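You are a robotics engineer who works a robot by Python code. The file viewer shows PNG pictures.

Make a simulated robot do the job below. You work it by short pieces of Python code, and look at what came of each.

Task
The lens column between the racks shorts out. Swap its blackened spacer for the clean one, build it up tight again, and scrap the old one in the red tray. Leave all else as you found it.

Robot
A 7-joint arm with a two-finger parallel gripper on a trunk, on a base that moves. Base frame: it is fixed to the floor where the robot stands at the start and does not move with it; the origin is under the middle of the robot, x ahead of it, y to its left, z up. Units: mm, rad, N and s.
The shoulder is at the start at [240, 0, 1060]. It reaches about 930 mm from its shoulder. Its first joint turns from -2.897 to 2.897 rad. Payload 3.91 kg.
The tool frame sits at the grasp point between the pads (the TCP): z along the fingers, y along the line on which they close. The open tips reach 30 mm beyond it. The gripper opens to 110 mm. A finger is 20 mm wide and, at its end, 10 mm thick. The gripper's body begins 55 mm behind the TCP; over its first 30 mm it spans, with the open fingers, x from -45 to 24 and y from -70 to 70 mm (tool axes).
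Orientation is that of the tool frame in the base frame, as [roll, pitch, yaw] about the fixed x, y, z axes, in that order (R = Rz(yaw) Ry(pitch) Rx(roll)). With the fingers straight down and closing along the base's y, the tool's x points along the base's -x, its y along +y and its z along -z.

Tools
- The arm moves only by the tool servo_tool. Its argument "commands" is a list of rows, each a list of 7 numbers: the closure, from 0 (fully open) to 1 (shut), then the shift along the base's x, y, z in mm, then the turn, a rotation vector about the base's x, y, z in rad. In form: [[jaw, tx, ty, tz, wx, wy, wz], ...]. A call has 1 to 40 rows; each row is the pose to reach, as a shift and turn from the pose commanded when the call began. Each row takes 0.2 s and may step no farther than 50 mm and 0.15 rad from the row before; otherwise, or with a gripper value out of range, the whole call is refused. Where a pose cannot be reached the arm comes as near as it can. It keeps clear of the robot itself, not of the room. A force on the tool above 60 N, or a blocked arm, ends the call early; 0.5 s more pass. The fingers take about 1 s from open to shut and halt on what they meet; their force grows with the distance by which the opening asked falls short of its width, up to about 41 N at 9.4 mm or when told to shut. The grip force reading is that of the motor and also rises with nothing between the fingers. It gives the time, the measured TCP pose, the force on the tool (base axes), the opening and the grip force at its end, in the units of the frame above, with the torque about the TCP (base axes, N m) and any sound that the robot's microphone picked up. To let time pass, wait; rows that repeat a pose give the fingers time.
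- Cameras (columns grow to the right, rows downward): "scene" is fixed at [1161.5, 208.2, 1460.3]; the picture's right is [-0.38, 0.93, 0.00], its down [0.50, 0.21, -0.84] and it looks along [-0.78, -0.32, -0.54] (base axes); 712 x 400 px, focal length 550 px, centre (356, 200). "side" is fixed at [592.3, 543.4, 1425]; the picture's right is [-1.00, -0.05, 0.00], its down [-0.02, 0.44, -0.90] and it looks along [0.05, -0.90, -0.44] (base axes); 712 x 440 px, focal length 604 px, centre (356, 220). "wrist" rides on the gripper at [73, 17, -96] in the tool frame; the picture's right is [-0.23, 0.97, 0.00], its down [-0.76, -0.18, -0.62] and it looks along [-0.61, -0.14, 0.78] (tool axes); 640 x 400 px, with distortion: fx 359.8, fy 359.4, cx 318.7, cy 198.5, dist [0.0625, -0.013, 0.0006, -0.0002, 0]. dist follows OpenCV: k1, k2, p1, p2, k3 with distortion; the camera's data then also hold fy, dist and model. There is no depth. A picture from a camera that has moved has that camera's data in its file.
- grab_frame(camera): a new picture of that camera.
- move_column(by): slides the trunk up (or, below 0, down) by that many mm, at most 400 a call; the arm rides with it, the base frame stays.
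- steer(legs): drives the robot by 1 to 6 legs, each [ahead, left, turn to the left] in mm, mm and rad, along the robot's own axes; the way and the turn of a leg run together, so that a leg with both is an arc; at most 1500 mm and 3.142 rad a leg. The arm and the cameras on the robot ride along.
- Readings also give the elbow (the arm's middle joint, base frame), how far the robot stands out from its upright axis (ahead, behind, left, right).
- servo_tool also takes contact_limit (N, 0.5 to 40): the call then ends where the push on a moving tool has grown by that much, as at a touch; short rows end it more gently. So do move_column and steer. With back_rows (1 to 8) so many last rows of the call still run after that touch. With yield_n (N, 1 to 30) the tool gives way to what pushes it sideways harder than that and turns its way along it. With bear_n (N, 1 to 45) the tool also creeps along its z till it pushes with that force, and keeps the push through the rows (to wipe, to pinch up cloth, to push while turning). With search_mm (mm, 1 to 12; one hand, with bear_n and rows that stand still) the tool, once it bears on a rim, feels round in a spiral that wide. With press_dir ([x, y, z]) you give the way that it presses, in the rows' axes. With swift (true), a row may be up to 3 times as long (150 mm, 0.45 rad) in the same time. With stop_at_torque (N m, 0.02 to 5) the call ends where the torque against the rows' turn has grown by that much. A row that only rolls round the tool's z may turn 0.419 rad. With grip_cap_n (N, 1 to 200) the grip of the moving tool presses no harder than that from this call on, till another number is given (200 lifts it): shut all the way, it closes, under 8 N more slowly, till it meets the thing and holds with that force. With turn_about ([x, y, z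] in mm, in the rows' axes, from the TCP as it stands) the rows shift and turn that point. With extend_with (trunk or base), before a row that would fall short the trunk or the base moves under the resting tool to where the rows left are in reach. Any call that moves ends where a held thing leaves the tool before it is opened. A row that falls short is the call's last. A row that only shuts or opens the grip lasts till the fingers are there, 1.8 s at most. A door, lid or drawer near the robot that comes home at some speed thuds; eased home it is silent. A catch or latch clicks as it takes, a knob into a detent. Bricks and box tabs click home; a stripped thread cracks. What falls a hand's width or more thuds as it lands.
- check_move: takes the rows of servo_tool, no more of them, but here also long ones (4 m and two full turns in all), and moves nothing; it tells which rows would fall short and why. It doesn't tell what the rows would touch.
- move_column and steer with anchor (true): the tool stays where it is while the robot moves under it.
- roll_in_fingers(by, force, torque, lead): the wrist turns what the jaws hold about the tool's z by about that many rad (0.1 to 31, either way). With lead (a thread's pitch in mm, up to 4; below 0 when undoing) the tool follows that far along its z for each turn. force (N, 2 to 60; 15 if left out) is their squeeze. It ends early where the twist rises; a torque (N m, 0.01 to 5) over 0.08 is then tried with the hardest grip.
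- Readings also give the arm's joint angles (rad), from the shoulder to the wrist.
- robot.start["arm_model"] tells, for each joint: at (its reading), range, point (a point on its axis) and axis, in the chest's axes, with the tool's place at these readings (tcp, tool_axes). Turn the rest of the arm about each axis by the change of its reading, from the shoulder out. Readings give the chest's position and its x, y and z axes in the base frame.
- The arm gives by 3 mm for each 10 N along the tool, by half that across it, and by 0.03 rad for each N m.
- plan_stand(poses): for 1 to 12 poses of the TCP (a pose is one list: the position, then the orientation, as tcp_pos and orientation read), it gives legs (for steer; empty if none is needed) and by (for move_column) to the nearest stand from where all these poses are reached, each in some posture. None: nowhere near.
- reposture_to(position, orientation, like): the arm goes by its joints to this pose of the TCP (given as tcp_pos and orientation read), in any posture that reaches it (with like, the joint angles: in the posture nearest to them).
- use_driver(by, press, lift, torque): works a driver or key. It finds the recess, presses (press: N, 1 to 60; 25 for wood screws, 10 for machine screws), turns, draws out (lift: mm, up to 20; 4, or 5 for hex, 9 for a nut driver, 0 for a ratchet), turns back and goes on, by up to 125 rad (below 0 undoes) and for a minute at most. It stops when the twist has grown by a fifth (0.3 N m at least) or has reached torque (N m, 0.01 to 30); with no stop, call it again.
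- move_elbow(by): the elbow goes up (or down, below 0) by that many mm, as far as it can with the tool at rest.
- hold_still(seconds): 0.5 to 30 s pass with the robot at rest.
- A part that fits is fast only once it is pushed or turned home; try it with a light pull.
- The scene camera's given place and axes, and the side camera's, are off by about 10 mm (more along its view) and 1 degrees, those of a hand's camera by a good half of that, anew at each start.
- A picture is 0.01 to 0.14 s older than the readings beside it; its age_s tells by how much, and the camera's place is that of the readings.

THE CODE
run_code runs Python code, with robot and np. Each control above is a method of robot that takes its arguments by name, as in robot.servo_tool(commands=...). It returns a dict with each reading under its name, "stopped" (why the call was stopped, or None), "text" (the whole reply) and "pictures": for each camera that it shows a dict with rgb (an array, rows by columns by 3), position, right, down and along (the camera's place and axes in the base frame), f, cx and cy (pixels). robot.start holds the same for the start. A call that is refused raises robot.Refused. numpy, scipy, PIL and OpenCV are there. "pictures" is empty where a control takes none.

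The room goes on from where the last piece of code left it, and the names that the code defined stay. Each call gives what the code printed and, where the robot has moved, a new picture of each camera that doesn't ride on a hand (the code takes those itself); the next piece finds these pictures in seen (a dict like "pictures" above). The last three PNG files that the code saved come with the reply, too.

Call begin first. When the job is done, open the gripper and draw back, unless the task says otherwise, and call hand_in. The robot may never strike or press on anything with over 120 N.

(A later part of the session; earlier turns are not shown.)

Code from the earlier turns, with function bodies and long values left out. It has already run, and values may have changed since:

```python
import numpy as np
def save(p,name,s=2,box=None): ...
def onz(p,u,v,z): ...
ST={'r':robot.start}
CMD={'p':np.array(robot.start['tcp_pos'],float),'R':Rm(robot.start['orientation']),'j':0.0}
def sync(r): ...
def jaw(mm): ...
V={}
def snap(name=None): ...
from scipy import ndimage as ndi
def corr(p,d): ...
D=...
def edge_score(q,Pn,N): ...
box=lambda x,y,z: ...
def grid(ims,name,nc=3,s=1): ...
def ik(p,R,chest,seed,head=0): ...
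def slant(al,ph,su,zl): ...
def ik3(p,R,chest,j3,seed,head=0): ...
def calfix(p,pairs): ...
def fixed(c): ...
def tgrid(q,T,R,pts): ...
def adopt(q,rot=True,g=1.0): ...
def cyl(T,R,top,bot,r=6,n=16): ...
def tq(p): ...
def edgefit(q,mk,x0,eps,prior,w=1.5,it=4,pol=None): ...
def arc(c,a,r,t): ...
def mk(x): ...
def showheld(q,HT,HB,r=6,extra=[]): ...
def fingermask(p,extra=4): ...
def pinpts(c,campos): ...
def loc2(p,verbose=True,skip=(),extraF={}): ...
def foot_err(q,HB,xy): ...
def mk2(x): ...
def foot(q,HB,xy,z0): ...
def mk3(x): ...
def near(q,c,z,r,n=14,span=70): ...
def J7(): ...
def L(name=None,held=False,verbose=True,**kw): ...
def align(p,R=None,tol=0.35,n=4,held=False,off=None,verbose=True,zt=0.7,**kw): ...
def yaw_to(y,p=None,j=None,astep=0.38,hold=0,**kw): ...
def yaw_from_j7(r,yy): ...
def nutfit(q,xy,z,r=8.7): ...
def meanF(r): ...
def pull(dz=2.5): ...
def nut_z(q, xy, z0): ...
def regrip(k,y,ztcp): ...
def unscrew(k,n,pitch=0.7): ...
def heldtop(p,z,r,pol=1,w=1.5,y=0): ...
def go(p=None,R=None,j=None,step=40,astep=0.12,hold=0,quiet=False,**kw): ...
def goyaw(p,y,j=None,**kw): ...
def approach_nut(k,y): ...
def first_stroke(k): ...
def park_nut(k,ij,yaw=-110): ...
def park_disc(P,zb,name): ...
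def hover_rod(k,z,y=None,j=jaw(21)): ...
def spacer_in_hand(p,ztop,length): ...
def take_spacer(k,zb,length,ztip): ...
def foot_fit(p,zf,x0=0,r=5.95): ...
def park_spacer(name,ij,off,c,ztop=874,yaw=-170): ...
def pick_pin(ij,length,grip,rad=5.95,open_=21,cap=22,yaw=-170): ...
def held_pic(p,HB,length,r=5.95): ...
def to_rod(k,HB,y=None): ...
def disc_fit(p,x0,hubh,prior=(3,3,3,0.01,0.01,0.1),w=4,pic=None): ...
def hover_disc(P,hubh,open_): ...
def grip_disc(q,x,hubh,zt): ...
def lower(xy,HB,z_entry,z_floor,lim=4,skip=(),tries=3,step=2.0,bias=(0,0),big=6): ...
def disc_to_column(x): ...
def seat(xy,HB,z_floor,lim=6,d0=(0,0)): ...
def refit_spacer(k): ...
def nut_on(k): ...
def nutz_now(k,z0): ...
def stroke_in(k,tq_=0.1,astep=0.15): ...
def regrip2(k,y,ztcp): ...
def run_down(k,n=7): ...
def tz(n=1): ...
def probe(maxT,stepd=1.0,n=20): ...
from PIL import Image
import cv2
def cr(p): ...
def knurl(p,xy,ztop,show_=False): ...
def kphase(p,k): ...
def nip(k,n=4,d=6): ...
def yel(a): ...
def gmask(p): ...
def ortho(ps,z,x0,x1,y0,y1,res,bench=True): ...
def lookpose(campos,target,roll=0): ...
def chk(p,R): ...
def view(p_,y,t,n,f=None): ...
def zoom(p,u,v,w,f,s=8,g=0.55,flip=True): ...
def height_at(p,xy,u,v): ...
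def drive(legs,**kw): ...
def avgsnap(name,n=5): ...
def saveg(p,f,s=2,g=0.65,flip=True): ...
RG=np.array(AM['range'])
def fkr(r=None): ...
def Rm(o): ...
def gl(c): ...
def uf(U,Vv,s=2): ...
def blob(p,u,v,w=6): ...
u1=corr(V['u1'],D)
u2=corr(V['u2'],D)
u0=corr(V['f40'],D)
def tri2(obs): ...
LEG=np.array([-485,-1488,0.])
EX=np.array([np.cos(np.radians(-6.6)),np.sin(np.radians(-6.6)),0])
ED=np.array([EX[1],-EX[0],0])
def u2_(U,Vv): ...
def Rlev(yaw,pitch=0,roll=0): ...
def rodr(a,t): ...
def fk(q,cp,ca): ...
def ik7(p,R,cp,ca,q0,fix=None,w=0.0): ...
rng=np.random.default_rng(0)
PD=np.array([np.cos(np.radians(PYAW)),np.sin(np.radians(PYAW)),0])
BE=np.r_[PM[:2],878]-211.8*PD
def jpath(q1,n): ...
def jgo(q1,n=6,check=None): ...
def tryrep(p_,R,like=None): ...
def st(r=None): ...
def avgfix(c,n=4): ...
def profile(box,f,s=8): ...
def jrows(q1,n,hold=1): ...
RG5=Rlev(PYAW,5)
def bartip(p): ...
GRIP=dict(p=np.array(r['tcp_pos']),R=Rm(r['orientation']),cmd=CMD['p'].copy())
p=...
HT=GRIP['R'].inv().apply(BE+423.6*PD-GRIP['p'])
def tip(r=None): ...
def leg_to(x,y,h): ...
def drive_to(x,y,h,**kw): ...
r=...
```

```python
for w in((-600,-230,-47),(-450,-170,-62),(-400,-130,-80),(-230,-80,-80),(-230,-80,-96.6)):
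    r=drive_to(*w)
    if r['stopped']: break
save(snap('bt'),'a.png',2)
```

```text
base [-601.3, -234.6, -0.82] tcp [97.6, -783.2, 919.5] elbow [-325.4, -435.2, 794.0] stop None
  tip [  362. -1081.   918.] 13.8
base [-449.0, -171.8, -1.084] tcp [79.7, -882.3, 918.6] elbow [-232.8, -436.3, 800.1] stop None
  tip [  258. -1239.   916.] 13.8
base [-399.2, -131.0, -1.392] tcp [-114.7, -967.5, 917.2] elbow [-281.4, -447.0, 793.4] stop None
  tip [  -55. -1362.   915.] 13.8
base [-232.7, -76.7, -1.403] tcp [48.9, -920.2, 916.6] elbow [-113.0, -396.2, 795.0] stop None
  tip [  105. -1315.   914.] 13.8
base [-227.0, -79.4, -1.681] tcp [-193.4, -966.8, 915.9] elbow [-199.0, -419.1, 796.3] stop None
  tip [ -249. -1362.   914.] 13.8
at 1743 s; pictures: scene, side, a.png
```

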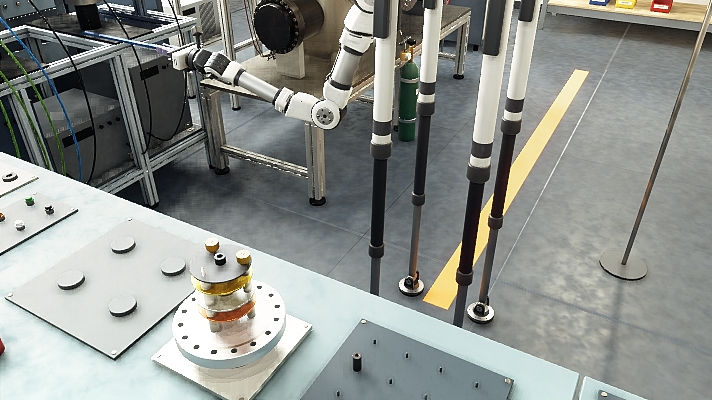

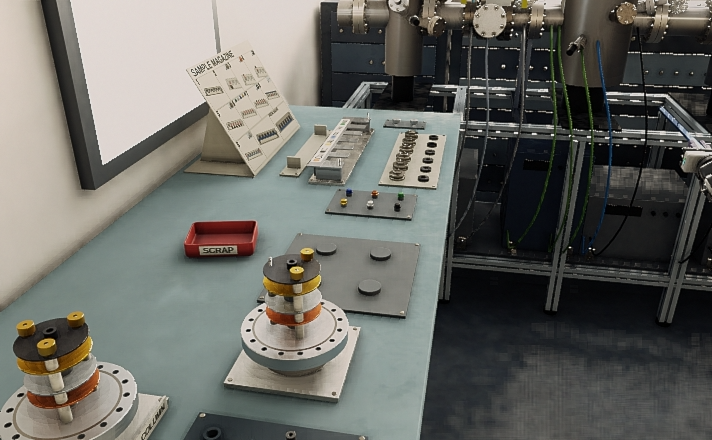

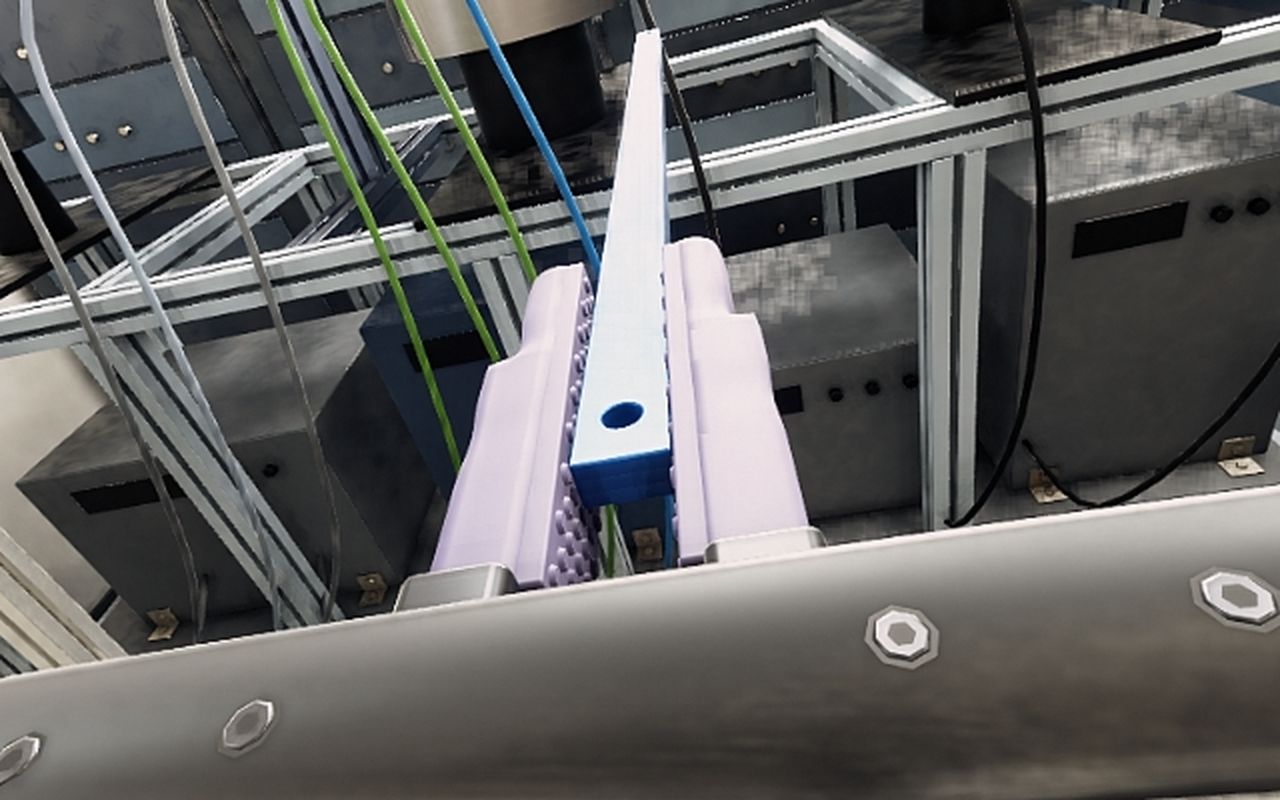

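```python
def ud(X): X=np.array(X)-LEG;return np.array([X@EX,X@ED,X[2]])
def wd(u,d,z=0): return LEG+u*EX+d*ED+[0,0,z]
r=drive([[-130,0,0]])
for by in(-300,-300):
    r=robot.move_column(by=by);sync(r);st();assert not r['stopped']
print(r['trunk travel left (down, up)'],ud(tip()).round(0),ud([*r['robot x, y, heading'][:2],0]).round(0))
```

```text
base [-211.4, 47.5, -1.686] tcp [-179.8, -836.1, 915.9] elbow [-186.0, -289.0, 794.5] stop None
tcp [-180.4, -835.5, 701.7] q [-0.73  0.23  0.48  1.76  2.35  0.38  0.61] elbow [-188. -289.  581.] wrist [-151. -634.  685.] chest z 924.6  ["out of reach, approached as far as the arm can: row 1 (row 1: the arm would meet the robot's body; short by 86"]
tcp [-180.6, -837.1, 685.8] q [-0.73  0.23  0.49  1.76  2.35  0.38  0.61] elbow [-188. -288.  566.] wrist [-152. -633.  670.] chest z 909.5  ["out of reach, approached as far as the arm can: row 1 (row 1: the arm would meet the robot's body; short by 28"]
[-423.0, 260.0] [ 216. -283.  684.] [   97. -1559.     0.]
at 1749 s; pictures: scene, side
```

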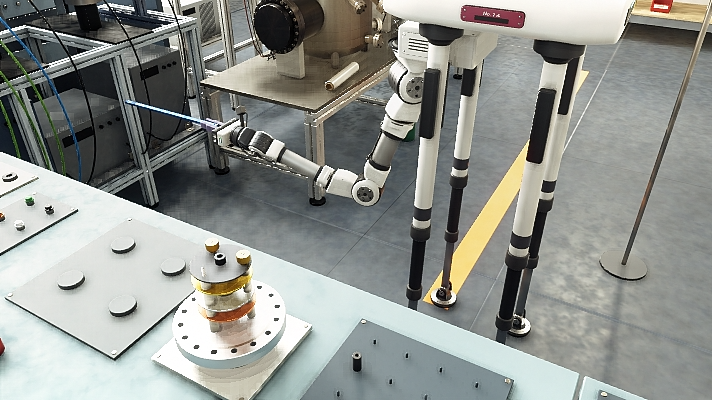

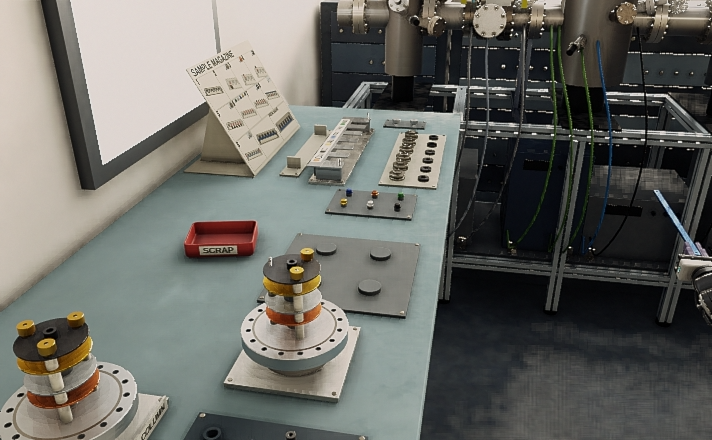

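```python
r=drive([[-120,60,0]])
def rel(X):
    bx,by,bh=ST['r']['robot x, y, heading'];d=np.array(X)-[bx,by,0];return np.array([d[0]*np.cos(bh)+d[1]*np.sin(bh),-d[0]*np.sin(bh)+d[1]*np.cos(bh),d[2]])
def unrel(a,l,z):
    bx,by,bh=ST['r']['robot x, y, heading'];return np.array([bx+a*np.cos(bh)-l*np.sin(bh),by+a*np.sin(bh)+l*np.cos(bh),z])
def sr():
    r=ST['r'];P,A,t,M=fkr(r);print('q',np.round(r['joint angles'],2),'sh',rel(P[1]).round(0),'el',rel(P[3]).round(0),'wr',rel(P[5]).round(0),'tcp',rel(t).round(0),'tip(u,d,z)',ud(tip()).round(0),r['stopped'] or '',[l[50:150] for l in r['text'].split('\n') if 'reach' in l] or '')
sr();H=np.degrees(r['robot x, y, heading'][2])
r=go(unrel(1040,60,660),Rlev(H-15,5),step=15,astep=0.04,hold=1,quiet=True);sr()
for i in range(3):
    r=robot.move_column(by=-130);sync(r);sr()
```

```text
base [-137.9, 166.1, -1.685] tcp [-106.2, -722.1, 685.8] elbow [-112.3, -175.4, 563.8] stop None
q [-0.73  0.23  0.49  1.76  2.35  0.38  0.61] sh [241.  -1. 909.] el [336.  61. 565.] wr [674. 136. 668.] tcp [878. 131. 685.] tip(u,d,z) [ 278. -406.  685.]  
q [-0.4   0.7   0.43  0.97  1.17  0.31  1.68] sh [242.  -1. 908.] el [485.  87. 655.] wr [845. 115. 640.] tcp [1043.   63.  658.] tip(u,d,z) [ 115. -257.  660.]  
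q [-0.42  0.71  0.47  0.97  1.14  0.3   1.68] sh [243.   1. 778.] el [485.  93. 526.] wr [845. 118. 510.] tcp [1043.   67.  528.] tip(u,d,z) [ 116. -255.  531.]  
q [-0.42  0.71  0.47  0.97  1.13  0.3   1.69] sh [242.   1. 693.] el [485.  94. 441.] wr [845. 119. 425.] tcp [1043.   68.  444.] tip(u,d,z) [ 113. -257.  445.]  ["w 1 (row 1: the arm would meet the robot's body; short by 45.0 mm and 0.0 rad)"]
q [-0.42  0.71  0.47  0.96  1.12  0.3   1.71] sh [242.   1. 685.] el [484.  92. 432.] wr [845. 117. 415.] tcp [1042.   65.  433.] tip(u,d,z) [ 115. -257.  435.]  ["w 1 (row 1: the arm would meet the robot's body; short by 119.0 mm and 0.0 rad)"]
at 1758 s; pictures: scene, side
```

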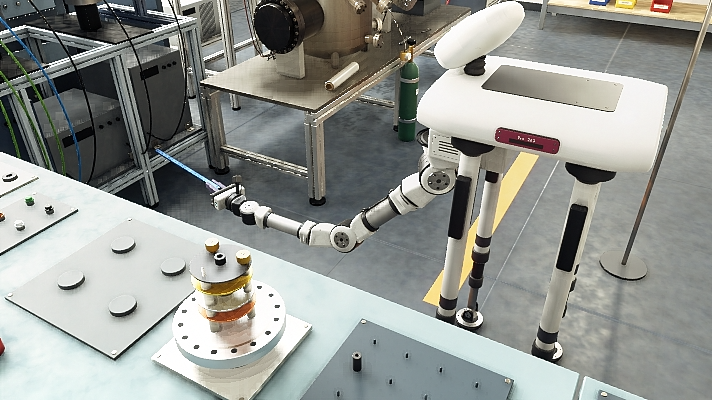

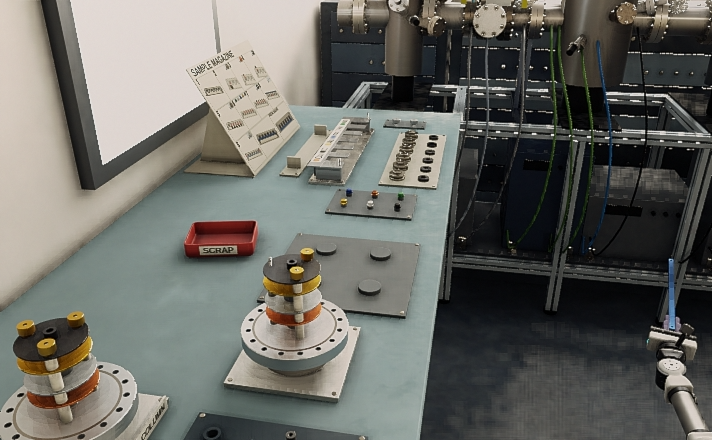

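```python
for by in(250,200):
    r=robot.move_column(by=by);sync(r)
sr();H=np.degrees(r['robot x, y, heading'][2])
r=go(unrel(880,131,990),Rlev(H-1.7,6),step=15,astep=0.04,hold=1,quiet=True);sr()
for w in((-230,-80,-96),(-400,-130,-80),(-450,-170,-62),(-600,-250,-47),(-600,-300,-20),(-505,-333,-6.1)):
    r=drive_to(*w)
    if r['stopped']: break
sr();save(snap('bt'),'a.png',2)
```

```text
q [-0.42  0.71  0.47  0.97  1.13  0.3   1.69] sh [ 243.    1. 1133.] el [485.  93. 880.] wr [845. 118. 864.] tcp [1043.   67.  882.] tip(u,d,z) [ 115. -258.  881.]  
q [-0.65  0.31  0.41  1.87  2.57  0.52  0.35] sh [ 243.    1. 1132.] el [364.  76. 800.] wr [677. 137. 971.] tcp [881. 131. 992.] tip(u,d,z) [ 268. -406. 1000.]  
base [-226.8, -79.4, -1.669] tcp [-186.8, -967.6, 991.2] elbow [-188.5, -445.9, 799.8] stop None
  tip [ -241. -1363.   998.] 13.8
base [-398.9, -131.3, -1.397] tcp [-120.7, -973.2, 990.7] elbow [-263.2, -472.9, 798.8] stop None
  tip [  -65. -1368.   997.] 13.8
base [-451.4, -168.0, -1.075] tcp [78.5, -881.8, 990.6] elbow [-214.9, -452.1, 801.6] stop None
  tip [  255. -1240.   998.] 13.8
base [-601.3, -249.7, -0.824] tcp [88.8, -810.6, 990.8] elbow [-302.0, -466.0, 799.6] stop None
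  tip [  349. -1113.   998.] 13.8
base [-603.0, -302.3, -0.351] tcp [266.8, -491.1, 990.4] elbow [-238.0, -360.8, 798.6] stop None
  tip [ 635. -644.  997.] 13.8
base [-505.1, -332.7, -0.104] tcp [384.5, -303.0, 989.1] elbow [-138.7, -300.3, 802.5] stop None
  tip [ 779. -362.  996.] 13.8
q [-0.65  0.31  0.41  1.87  2.56  0.52  0.37] sh [ 244.   -4. 1132.] el [365.  70. 799.] wr [680. 129. 968.] tcp [883. 121. 990.] tip(u,d,z) [ 1126. -1264.   996.]
at 1780 s; pictures: scene, side, a.png
```

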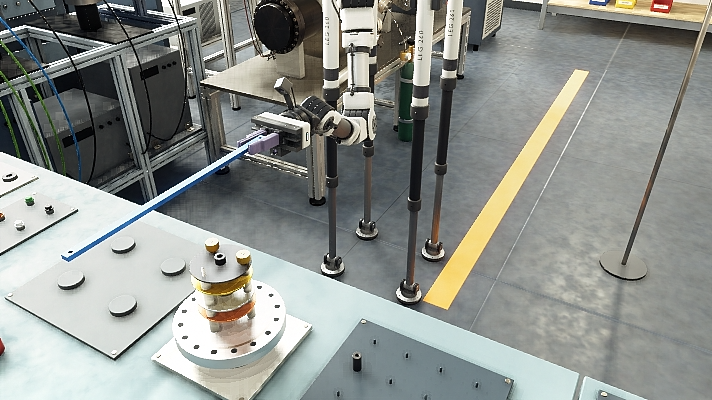

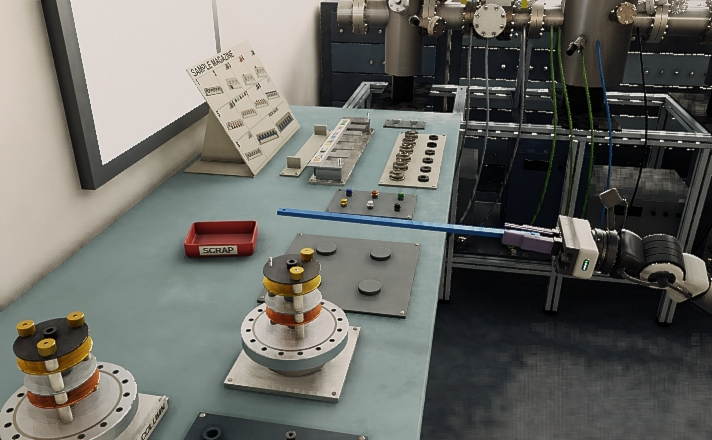

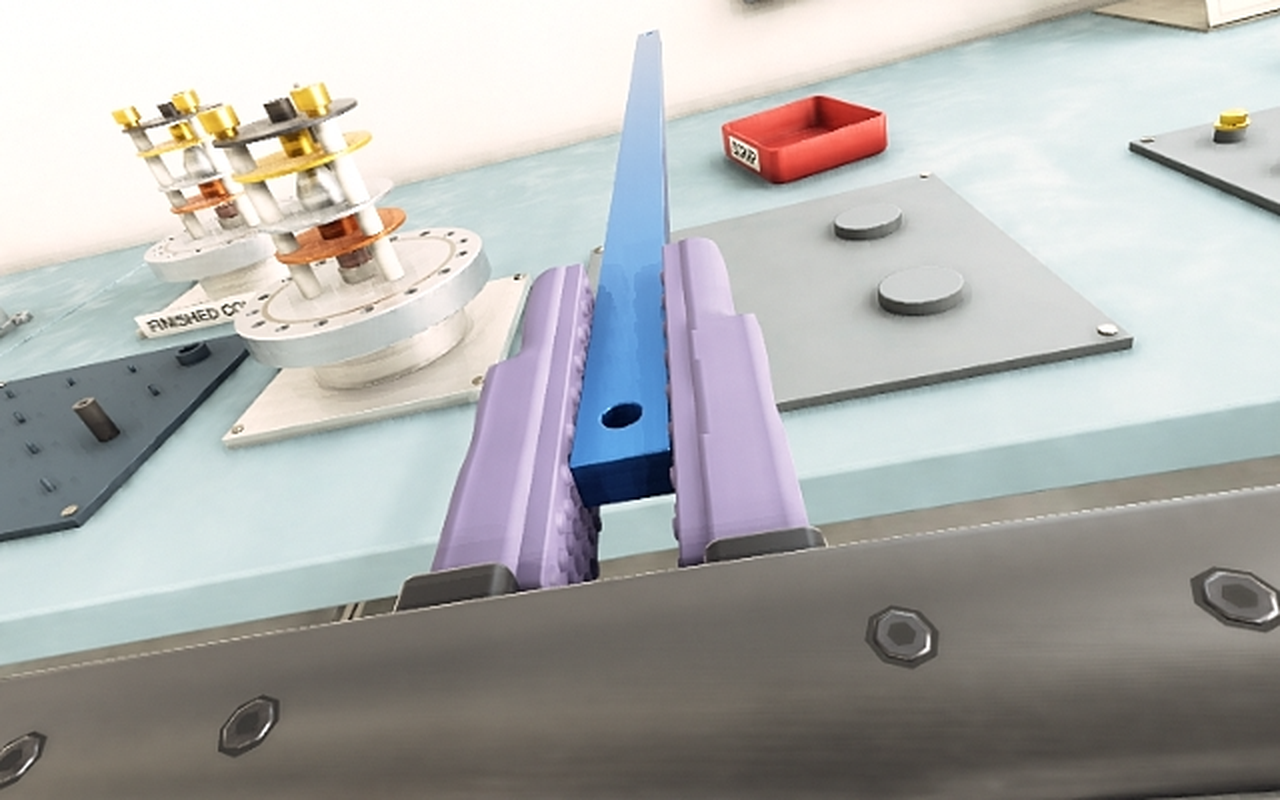

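```python
r=go(BE+25*PD+[0,0,18],RG5,step=12,astep=0.03,hold=2,quiet=True);st()
r=go(BE+25*PD+[0,0,-2],RG5,step=1,hold=2,contact_limit=2.5,quiet=True);st();print(meanF(r),r['ft_torque'])
save(snap('bt'),'a.png',2)
if ST['r']['tcp_pos'][2]<881:
    r=go(j=jaw(40),hold=5,quiet=True);r=go(BE-120*PD+[0,0,5],RG5,step=12,hold=1,quiet=True);st();save(snap('bt2'),'b.png',2)
```

```text
tcp [488.8, -316.2, 896.1] q [-0.62  0.53  0.58  1.33  2.29  0.14  0.55] elbow [ -71. -277.  837.] wrist [ 288. -289.  878.] chest z 1132.3  
tcp [489.5, -315.0, 877.1] q [-0.7   0.56  0.72  1.28  2.19  0.06  0.58] elbow [ -72. -263.  841.] wrist [ 288. -288.  858.] chest z 1132.3  
[-0.3   0.08 -1.21] [0.0, 0.13, 0.02]
tcp [345.6, -295.2, 882.3] q [-1.02  0.12  0.74  1.82  2.17  0.37  0.83] elbow [-202. -323.  778.] wrist [ 145. -267.  863.] chest z 1132.7
at 1794 s; pictures: scene, side, a.png, b.png
```

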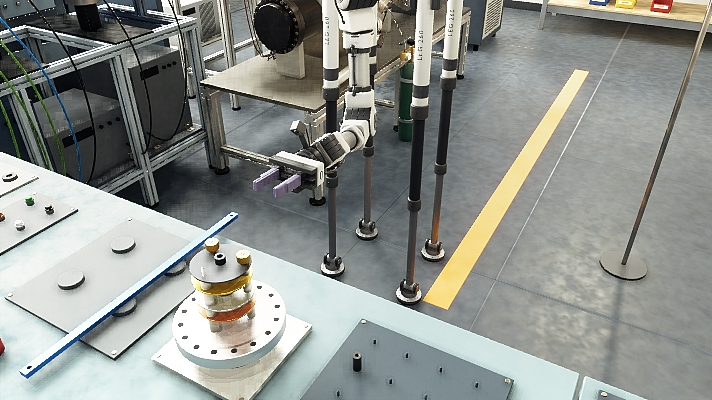

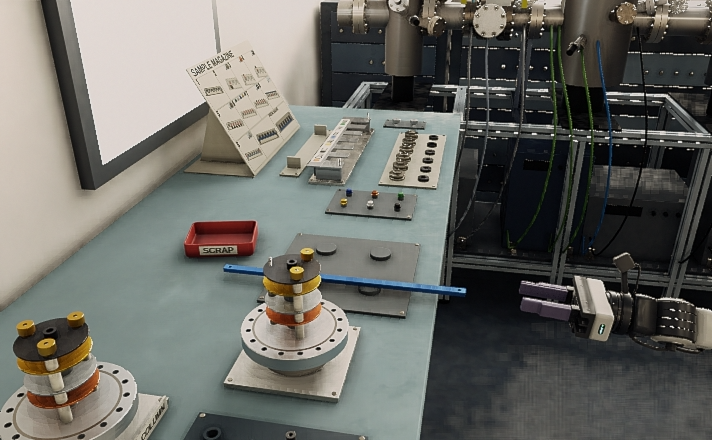

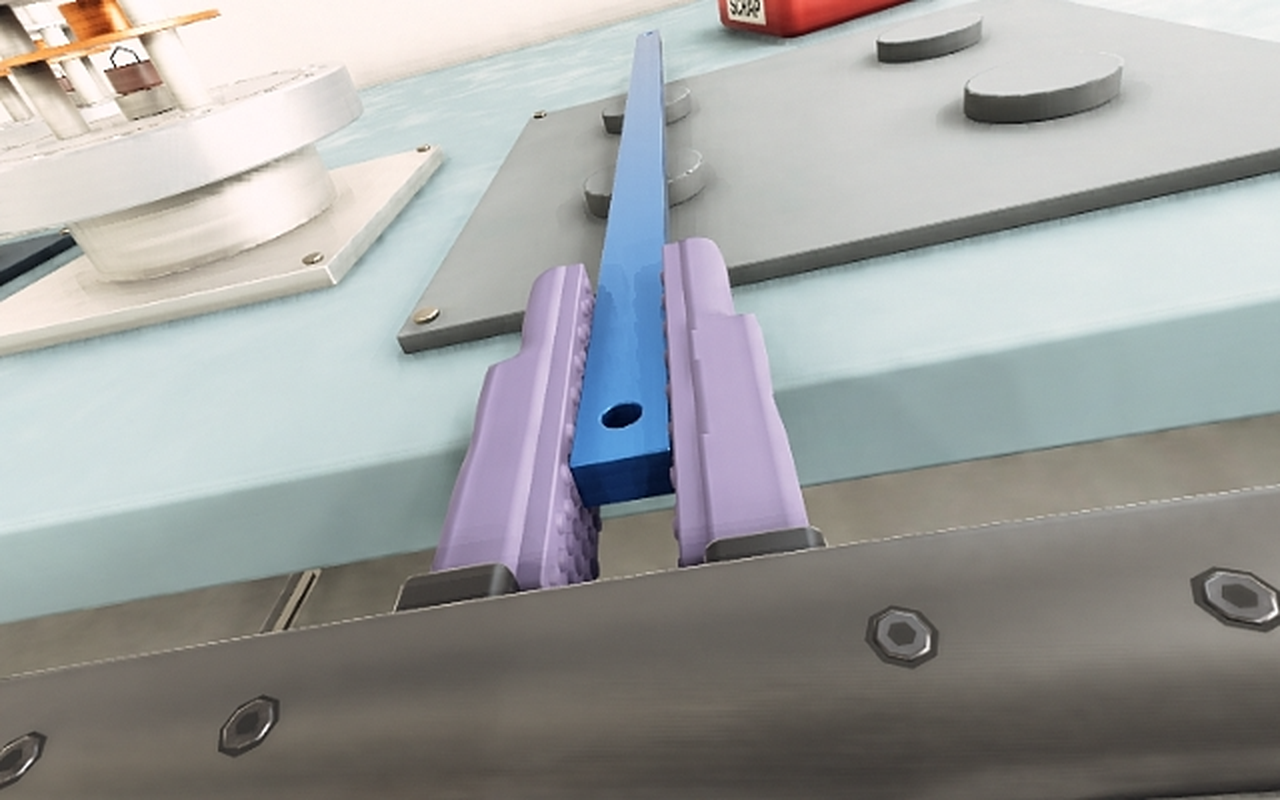

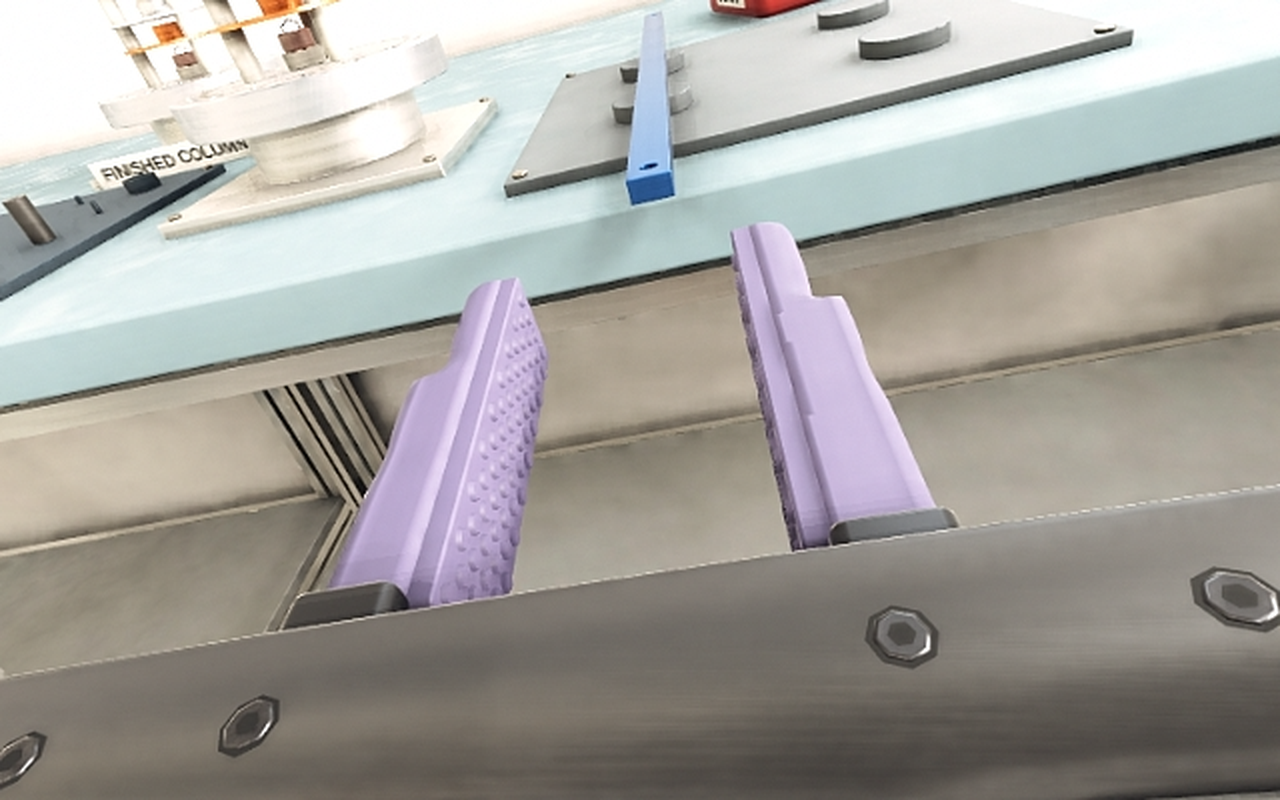

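```python
H=np.degrees(ST['r']['robot x, y, heading'][2])
r=go(unrel(780,60,1230),Rlev(H-15,25),j=jaw(108),step=25,astep=0.06,hold=1,quiet=True);sr()
def mosaic(ns,f,cols=2,s=1.4,flip=False,g=0.75):
    ims=[(255*(V[n]['rgb'][:345]/255)**g).astype(np.uint8) for n in ns];ims=[cv2.putText(np.ascontiguousarray(a[::-1,::-1] if flip else a),n,(560,335),0,0.7,(255,255,0),2) for a,n in zip(ims,ns)]
    while len(ims)%cols: ims.append(ims[0]*0)
    a=np.vstack([np.hstack(ims[i:i+cols]) for i in range(0,len(ims),cols)]);Image.fromarray(cv2.resize(a,None,fx=s,fy=s,interpolation=cv2.INTER_CUBIC)).save(f)
r=drive_to(-250,-250,-60)
for i,h in enumerate((-100,-135,-175,-220)):
    r=drive([[0,0,np.radians(h)-(ST['r']['robot x, y, heading'][2]-(2*np.pi if ST['r']['robot x, y, heading'][2]>1 else 0))]]);snap('v%d'%i)
    if r['stopped']: break
mosaic(['v%d'%k for k in range(i+1)],'a.png')
```

```text
q [-0.8   0.55  0.56  2.25  2.51  0.63  0.01] sh [ 244.   -4. 1132.] el [406. 136. 841.] wr [ 602.  107. 1144.] tcp [ 782.   59. 1231.] tip(u,d,z) [  988. -1120.  1369.]  
base [-247.7, -250.0, -1.059] tcp [189.1, -897.5, 1232.1] elbow [68.1, -531.1, 839.5] stop None
  tip [  283. -1260.  1370.] 108.1
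base [-248.4, -245.7, -1.735] tcp [-309.4, -1028.6, 1232.8] elbow [-175.2, -670.9, 840.3] stop None
base [-249.6, -252.2, -2.355] tcp [-750.6, -849.2, 1232.0] elbow [-434.4, -633.1, 841.3] stop None
base [-246.3, -251.8, -3.05] tcp [-1016.1, -390.9, 1231.8] elbow [-634.9, -427.9, 840.9] stop None
base [-248.0, -250.3, 2.454] tcp [-892.7, 190.3, 1231.3] elbow [-649.9, -106.2, 841.6] stop None
at 1810 s; pictures: scene, side, a.png
```

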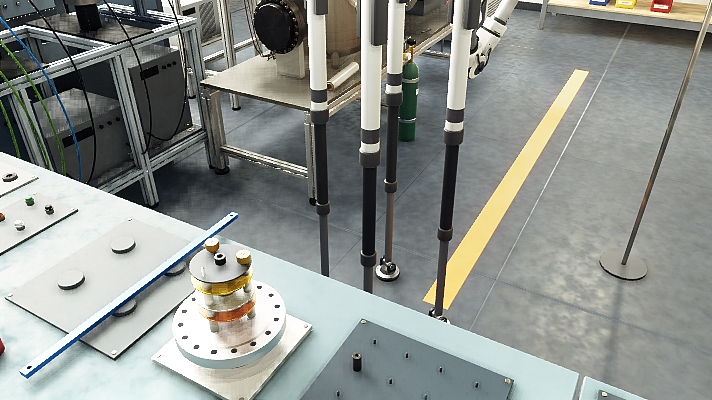

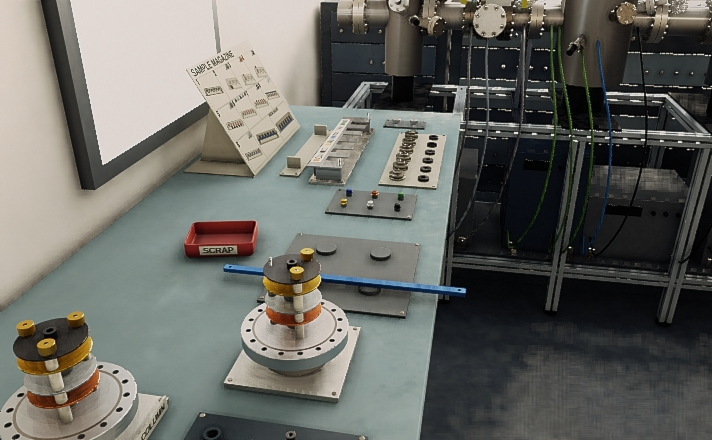

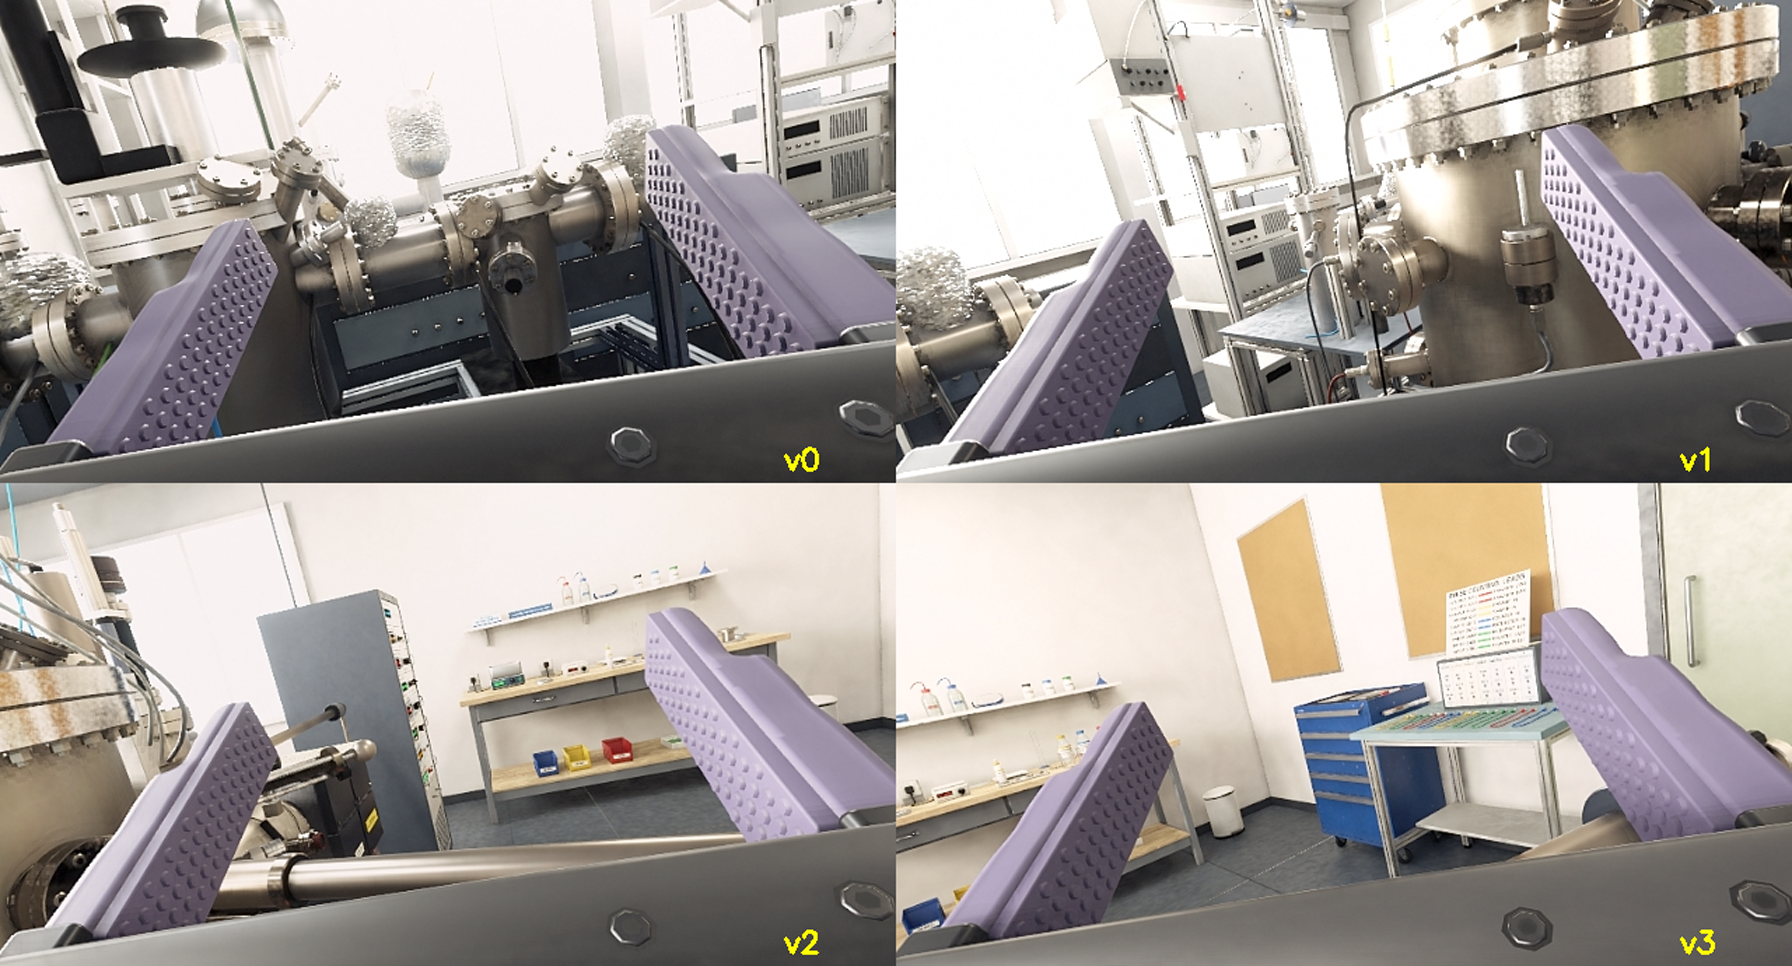

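```python
v2=corr(V['v2'],D);v3=corr(V['v3'],D)
print('rod',[onz(v2,(U)/1.4,(Vv-483)/1.4,z) for U,Vv in((300,880),(720,845)) for z in(1050,1100)])
r=drive([[-100,0,0]]);r=drive([[0,0,np.radians(-110)]]);r=drive([[0,0,np.radians(-110)]])
r=drive_to(-170,-560,-112)
H=np.degrees(ST['r']['robot x, y, heading'][2])
r=go(unrel(820,40,1200),Rlev(H-15,-2),step=25,astep=0.06,hold=1,quiet=True);sr();save(snap('v4'),'a.png',2)
```

```text
rod [array([-1417.4,  -567.8,  1050. ]), array([-1292.4,  -525.4,  1100. ]), array([-1290.6,  -180.4,  1050. ]), array([-1196.4,  -231.7,  1100. ])]
base [-177.0, -313.0, 2.458] tcp [-814.6, 126.6, 1232.8] elbow [-571.1, -168.6, 839.0] stop None
base [-170.2, -314.0, 0.562] tcp [450.9, 156.3, 1230.8] elbow [93.5, 19.6, 843.1] stop None
base [-169.9, -315.0, -1.365] tcp [48.2, -1062.1, 1231.2] elbow [47.1, -678.6, 840.7] stop None
base [-173.7, -565.2, -1.964] tcp [-410.9, -1304.0, 1230.6] elbow [-197.2, -984.0, 839.6] stop None
  tip [ -637. -1602.  1369.] 108.1
q [-0.74  0.78  0.57  2.15  2.53  1.15 -0.16] sh [ 236.   -3. 1133.] el [452. 170. 899.] wr [ 622.   92. 1209.] tcp [ 820.   39. 1201.] tip(u,d,z) [-187.  187. 1151.]
at 1825 s; pictures: scene, side, a.png
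```

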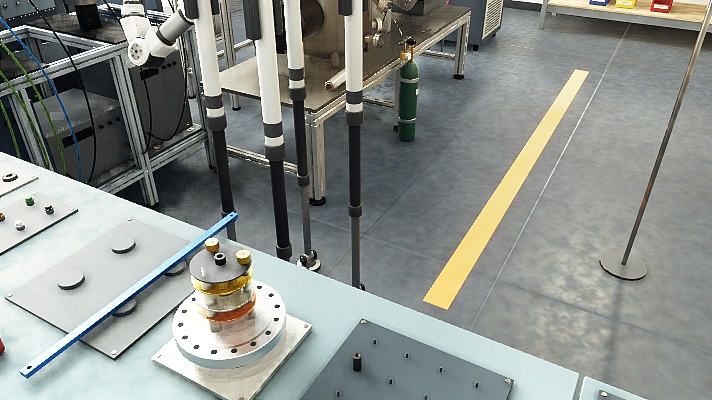

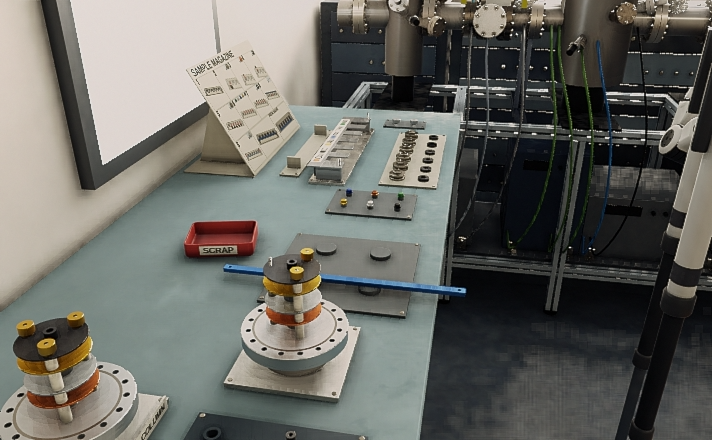

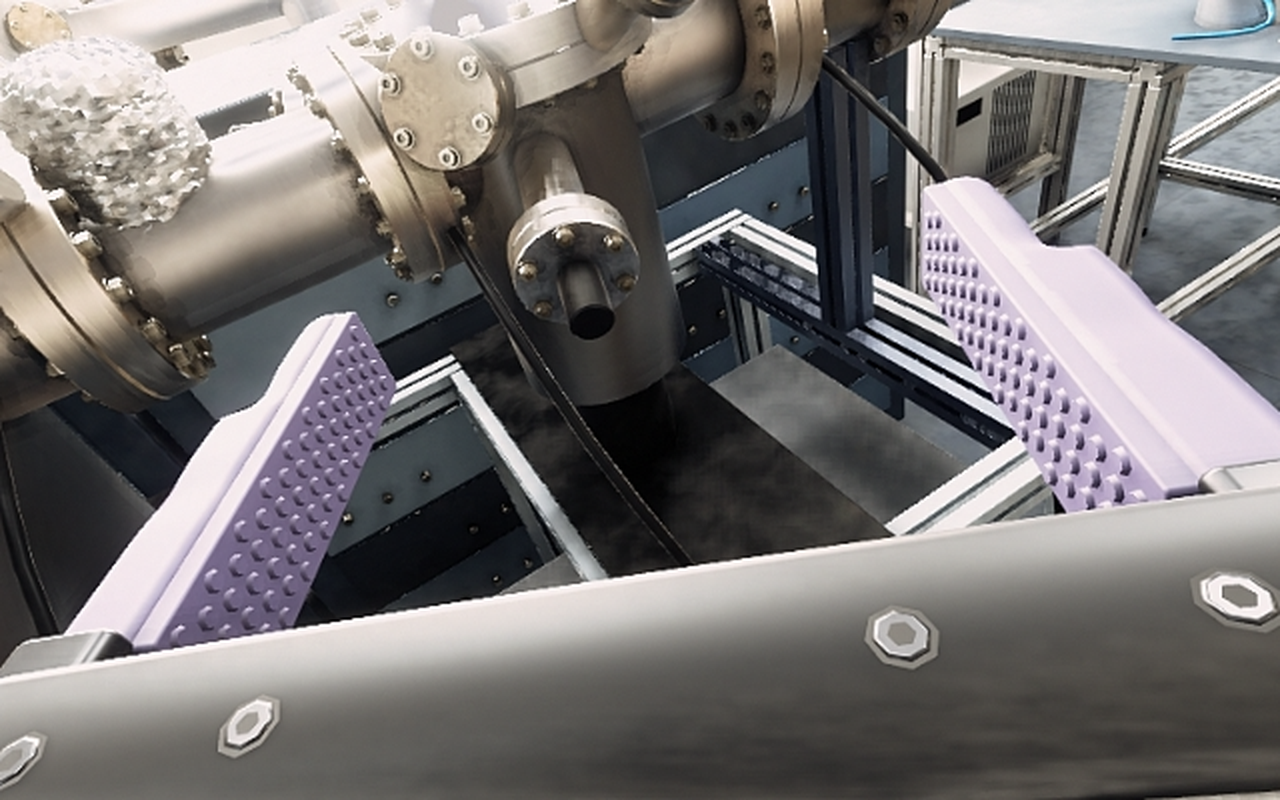

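```python
v1=corr(V['v1'],D);v4=corr(V['v4'],D)
x,e_=tri2([(v1,(233.5,238)),(v4,u2_(925,28))]);print('other table corner',x,e_,ud(x).round(0))
for nm,p_,uv in(('u2 leg',u2,uf(1172,261)),('u2 leg b',u2,uf(1272,247)),('u2 leg c',u2,uf(1279,289)),('u1 leg',u1,uf(1105,327)),('u1 rear end leg',u1,uf(865,417)),('u2 rear end leg',u2,uf(897,362)),('f40 leg',u0,u2_(70,533))):
    print(nm,ud(onz(p_,*uv,0)).round(0))
print('rail of other frame',[ud(onz(v4,*u2_(*w),150)).round(0) for w in((1165,315),(1279,240))])
sc=fixed('scene');print('table legs',[ud(onz(sc,*w,0)).round(0) for w in((317,205),(222,174),(458,79),(234,109))],'roll',onz(sc,328,86,497),onz(sc,356,67,497))
r=go(unrel(760,60,1150),Rlev(H-15,-2),step=25,quiet=True);r=drive_to(-150,-420,-96.6);sr()
```

```text
other table corner [-1685.3 -2165.4   788. ] [array([0. , 0.3]), array([ 0.1, -0.5])] [-1114.   811.   788.]
u2 leg [-1717.   912.     0.]
u2 leg b [-1876.   782.     0.]
u2 leg c [-1098.   409.     0.]
u1 leg [-1113.   754.     0.]
u1 rear end leg [-450.  540.    0.]
u2 rear end leg [-454.  566.    0.]
f40 leg [-1857.   756.     0.]
rail of other frame [array([-1390.,   410.,   150.]), array([-1755.,   402.,   150.])]
table legs [array([-418., -659.,    0.]), array([-435.,  -59.,    0.]), array([-2365.,  -686.,     0.]), array([-1142.,   430.,    -0.])] roll [-1101.1  -835.2   497. ] [-1398.3  -809.8   497. ]
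base [-149.2, -415.5, -1.683] tcp [-173.4, -1182.5, 1150.3] elbow [-41.3, -824.6, 843.2] stop None
  tip [ -319. -1550.  1100.] 108.1
q [-0.88  0.56  0.59  2.33  2.47  1.17 -0.04] sh [ 240.   -1. 1132.] el [394. 153. 843.] wr [ 567.  114. 1158.] tcp [ 765.   61. 1150.] tip(u,d,z) [ 172.   43. 1100.]
at 1829 s; pictures: scene, side
```

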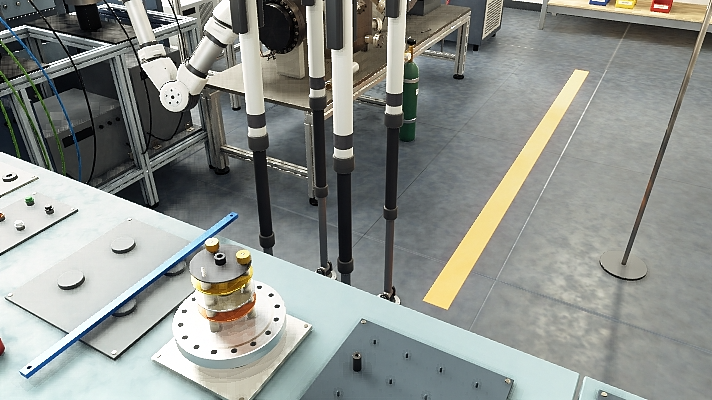

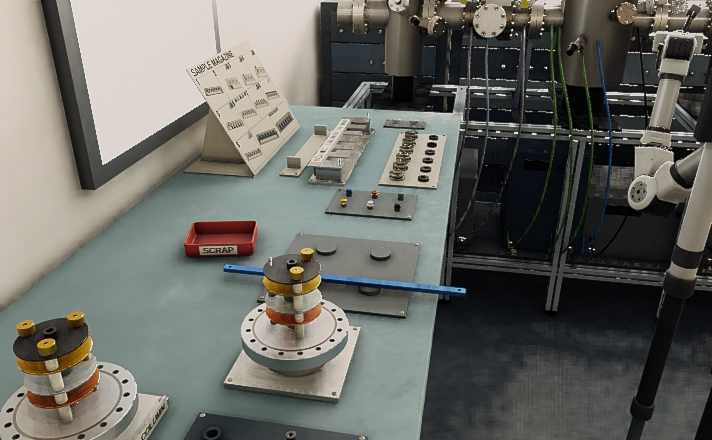

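```python
from scipy.optimize import minimize
def links(q,cp,ca):
    P,A,t,M=fk(q,cp,ca);s=np.linspace(0,1,13)[:,None]
    ua=P[1]+s*360*A[2];fa=P[5]-s*360*A[4];return P,A,t,M,ua,fa
def keepout(X):
    rr=np.hypot(X[...,0],X[...,1])-340;zz=X[...,2]-500;return np.hypot(np.maximum(rr,0),np.maximum(zz,0))+np.minimum(np.maximum(rr,zz),0)
def evalpost(x,zt=64,pitch=-4):
    q,h=x[:7],x[7]*100;P,A,t,M,ua,fa=links(q,[140,0,h],np.eye(3));z=M[:,2];n=np.array([z[0],z[1],0]);n/=np.linalg.norm(n)
    # deepest wrist: rail edge (z=183) must be 42 off the forearm axis
    a=-A[4];ad=a@n;az=a[2];L=np.hypot(ad,az);cs,sn=-ad/L,az/L;dw=((183-P[5][2])*cs-42)/max(sn,0.2)
    eq=np.array([(t[2]-zt)/100,z[2]-np.sin(np.radians(pitch)),M[2,1]]);ineq=np.r_[keepout(ua).min()-46,keepout(P[3])-67,keepout(fa).min()-50,h-570,M[2,0]*100-50]/100
    return dw,eq,ineq,P,np.degrees(np.arctan2(n[1],n[0])),np.degrees(np.arctan2(sn,cs))
res=[]
for trial in range(40):
    x0=np.r_[rng.uniform(RG[:,0],RG[:,1])*0.9,6.6];x0[3]=0.5
    if trial%2: x0[:3]=(2.6,-0.85,0.3)
    else: x0[:3]=(0.3,0.85,-2.3)
    s=minimize(lambda x:-evalpost(x)[0]/100,x0,method='SLSQP',bounds=[(a+0.2,b-0.2) for a,b in RG]+[(5.7,9)],constraints=[dict(type='eq',fun=lambda x:evalpost(x)[1]),dict(type='ineq',fun=lambda x:evalpost(x)[2])],options=dict(maxiter=80))
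    dw,eq,iq,P,yw,psi=evalpost(s.x)
    if np.abs(eq).max()<0.01 and iq.min()>-0.01: res.append((round(dw,1),s.x.round(2),P[3].round(0),P[5].round(0),round(yw),round(psi)))
for w in sorted(res,key=lambda w:-w[0])[:14]: print(w)
```

```text
(np.float64(21.2), array([ 2.66, -0.81, -0.34,  1.34,  2.66, -0.9 ,  0.03,  6.66]), array([456.,  99., 393.]), array([385., -65.,  78.]), -116, 55)
(np.float64(21.2), array([ 2.66, -0.81, -0.34,  1.34,  2.66, -0.9 ,  0.03,  6.66]), array([456.,  99., 393.]), array([385., -65.,  78.]), -116, 55)
(np.float64(17.7), array([ 2.66, -0.81,  0.53,  1.18, -2.4 , -0.93, -0.  ,  6.66]), array([444., 126., 395.]), array([309., 238.,  78.]), 148, 57)
(np.float64(17.7), array([ 2.66, -0.81,  0.53,  1.18, -2.41, -0.93,  0.  ,  6.66]), array([444., 126., 395.]), array([309., 238.,  78.]), 148, 57)
(np.float64(16.8), array([-0.  ,  0.74, -2.37,  0.87, -2.06, -0.93,  0.  ,  6.73]), array([465.,  25., 391.]), array([507., 202.,  78.]), 86, 58)
(np.float64(14.1), array([ 2.66, -0.81, -0.34,  1.34, -1.06,  0.99, -2.8 ,  6.66]), array([456.,  99., 393.]), array([385., -65.,  78.]), -89, 59)
(np.float64(14.1), array([ 2.66, -0.81, -0.34,  1.34,  0.19,  0.99,  2.8 ,  6.66]), array([456.,  99., 393.]), array([385., -65.,  78.]), -147, 59)
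(np.float64(14.1), array([ 2.66, -0.81, -0.34,  1.34,  0.19,  0.99,  2.8 ,  6.66]), array([456.,  99., 393.]), array([385., -65.,  78.]), -147, 59)
(np.float64(9.6), array([ 2.66, -0.81,  0.53,  1.19,  0.08,  1.02, -2.8 ,  6.65]), array([445., 126., 395.]), array([310., 237.,  78.]), -180, 61)
(np.float64(8.6), array([ 0.  ,  0.74, -2.37,  0.87,  0.42,  1.03, -2.8 ,  6.73]), array([465.,  25., 391.]), array([508., 202.,  78.]), 119, 62)
(np.float64(8.6), array([-0.  ,  0.74, -2.37,  0.87,  0.42,  1.03, -2.8 ,  6.73]), array([465.,  25., 391.]), array([508., 202.,  78.]), 119, 62)
(np.float64(8.5), array([-0.06,  0.74, -2.37,  0.87,  0.42,  1.03, -2.8 ,  6.73]), array([463.,  39., 391.]), array([496., 218.,  78.]), 122, 62)
(np.float64(-12.1), array([ 2.66, -0.81, -0.25,  0.4 ,  2.66,  1.23, -2.8 ,  6.66]), array([454., 101., 392.]), array([624., 160.,  78.]), 63, 73)
(np.float64(-39.1), array([-0.  ,  0.64, -2.37,  0.74,  2.66, -1.49,  0.5 ,  7.06]), array([435.,  25., 403.]), array([485., 177.,  78.]), 170, 88)
at 1829 s; pictures: none, as the robot has not moved
```

```python
def evalpost2(x,zt=64,pitch=-4):
    dw,eq,iq,P,yw,psi=evalpost(x,zt,pitch);n=np.array([np.cos(np.radians(yw)),np.sin(np.radians(yw)),0]);return dw,eq,np.r_[iq,(P[5]@n-dw-440)/100],P,yw,psi
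res=[]
for trial in range(48):
    x0=np.r_[rng.uniform(RG[:,0],RG[:,1])*0.9,6.6];x0[3]=0.5
    x0[:3]=[(2.6,-0.85,0.3),(0.3,0.85,-2.3),(-0.3,0.85,2.3)][trial%3]
    s=minimize(lambda x:-evalpost2(x)[0]/100,x0,method='SLSQP',bounds=[(a+0.2,b-0.2) for a,b in RG]+[(5.7,9)],constraints=[dict(type='eq',fun=lambda x:evalpost2(x)[1]),dict(type='ineq',fun=lambda x:evalpost2(x)[2])],options=dict(maxiter=80))
    dw,eq,iq,P,yw,psi=evalpost2(s.x)
    if np.abs(eq).max()<0.01 and iq.min()>-0.01 and not any(np.abs(w[1]-s.x).max()<0.1 for w in res): res.append((round(float(dw),1),s.x.round(2),P[3].round(0),P[5].round(0),round(yw),round(psi)))
for w in sorted(res,key=lambda w:-w[0])[:12]: print(w)
```

```text
(13.2, array([-0.12,  0.75,  2.33,  0.75,  1.64, -0.97,  0.12,  6.73]), array([468.,   3., 392.]), array([ 573., -144.,   78.]), -54, 59)
(13.1, array([ 0.12,  0.75, -2.33,  0.74, -1.64, -0.97, -0.12,  6.73]), array([468.,  -3., 392.]), array([573., 144.,  78.]), 54, 59)
(10.1, array([ 2.66, -0.81, -0.7 ,  0.86,  1.67, -1.  ,  0.12,  6.66]), array([465.,  91., 397.]), array([589., -25.,  78.]), -43, 61)
(8.6, array([ 0.03,  0.74,  2.37,  0.87, -1.75,  1.03, -2.8 ,  6.73]), array([464., -32., 391.]), array([ 501., -210.,   78.]), -56, 62)
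(5.6, array([ 2.66, -0.81,  0.68,  0.63, -1.23, -1.04, -0.1 ,  6.66]), array([444., 131., 397.]), array([504., 291.,  78.]), 70, 63)
(0.4, array([ 2.66, -0.81,  0.7 ,  0.83,  2.03,  1.11,  2.8 ,  6.66]), array([444., 132., 397.]), array([431., 302.,  78.]), 68, 66)
(-12.3, array([ 2.66, -0.81, -0.23,  0.4 , -1.8 ,  1.23,  2.8 ,  6.66]), array([454., 102., 392.]), array([623., 162.,  78.]), -34, 73)
(-28.1, array([ 2.66, -0.62,  0.58,  0.7 ,  2.37,  1.38,  2.8 ,  7.31]), array([395., 102., 421.]), array([374., 217.,  78.]), 48, 82)
(-30.4, array([-2.66, -0.62,  0.58,  0.67,  2.49,  1.4 ,  2.8 ,  7.31]), array([413., -68., 421.]), array([501.,   9.,  78.]), -15, 84)
at 1829 s; pictures: none, as the robot has not moved
```

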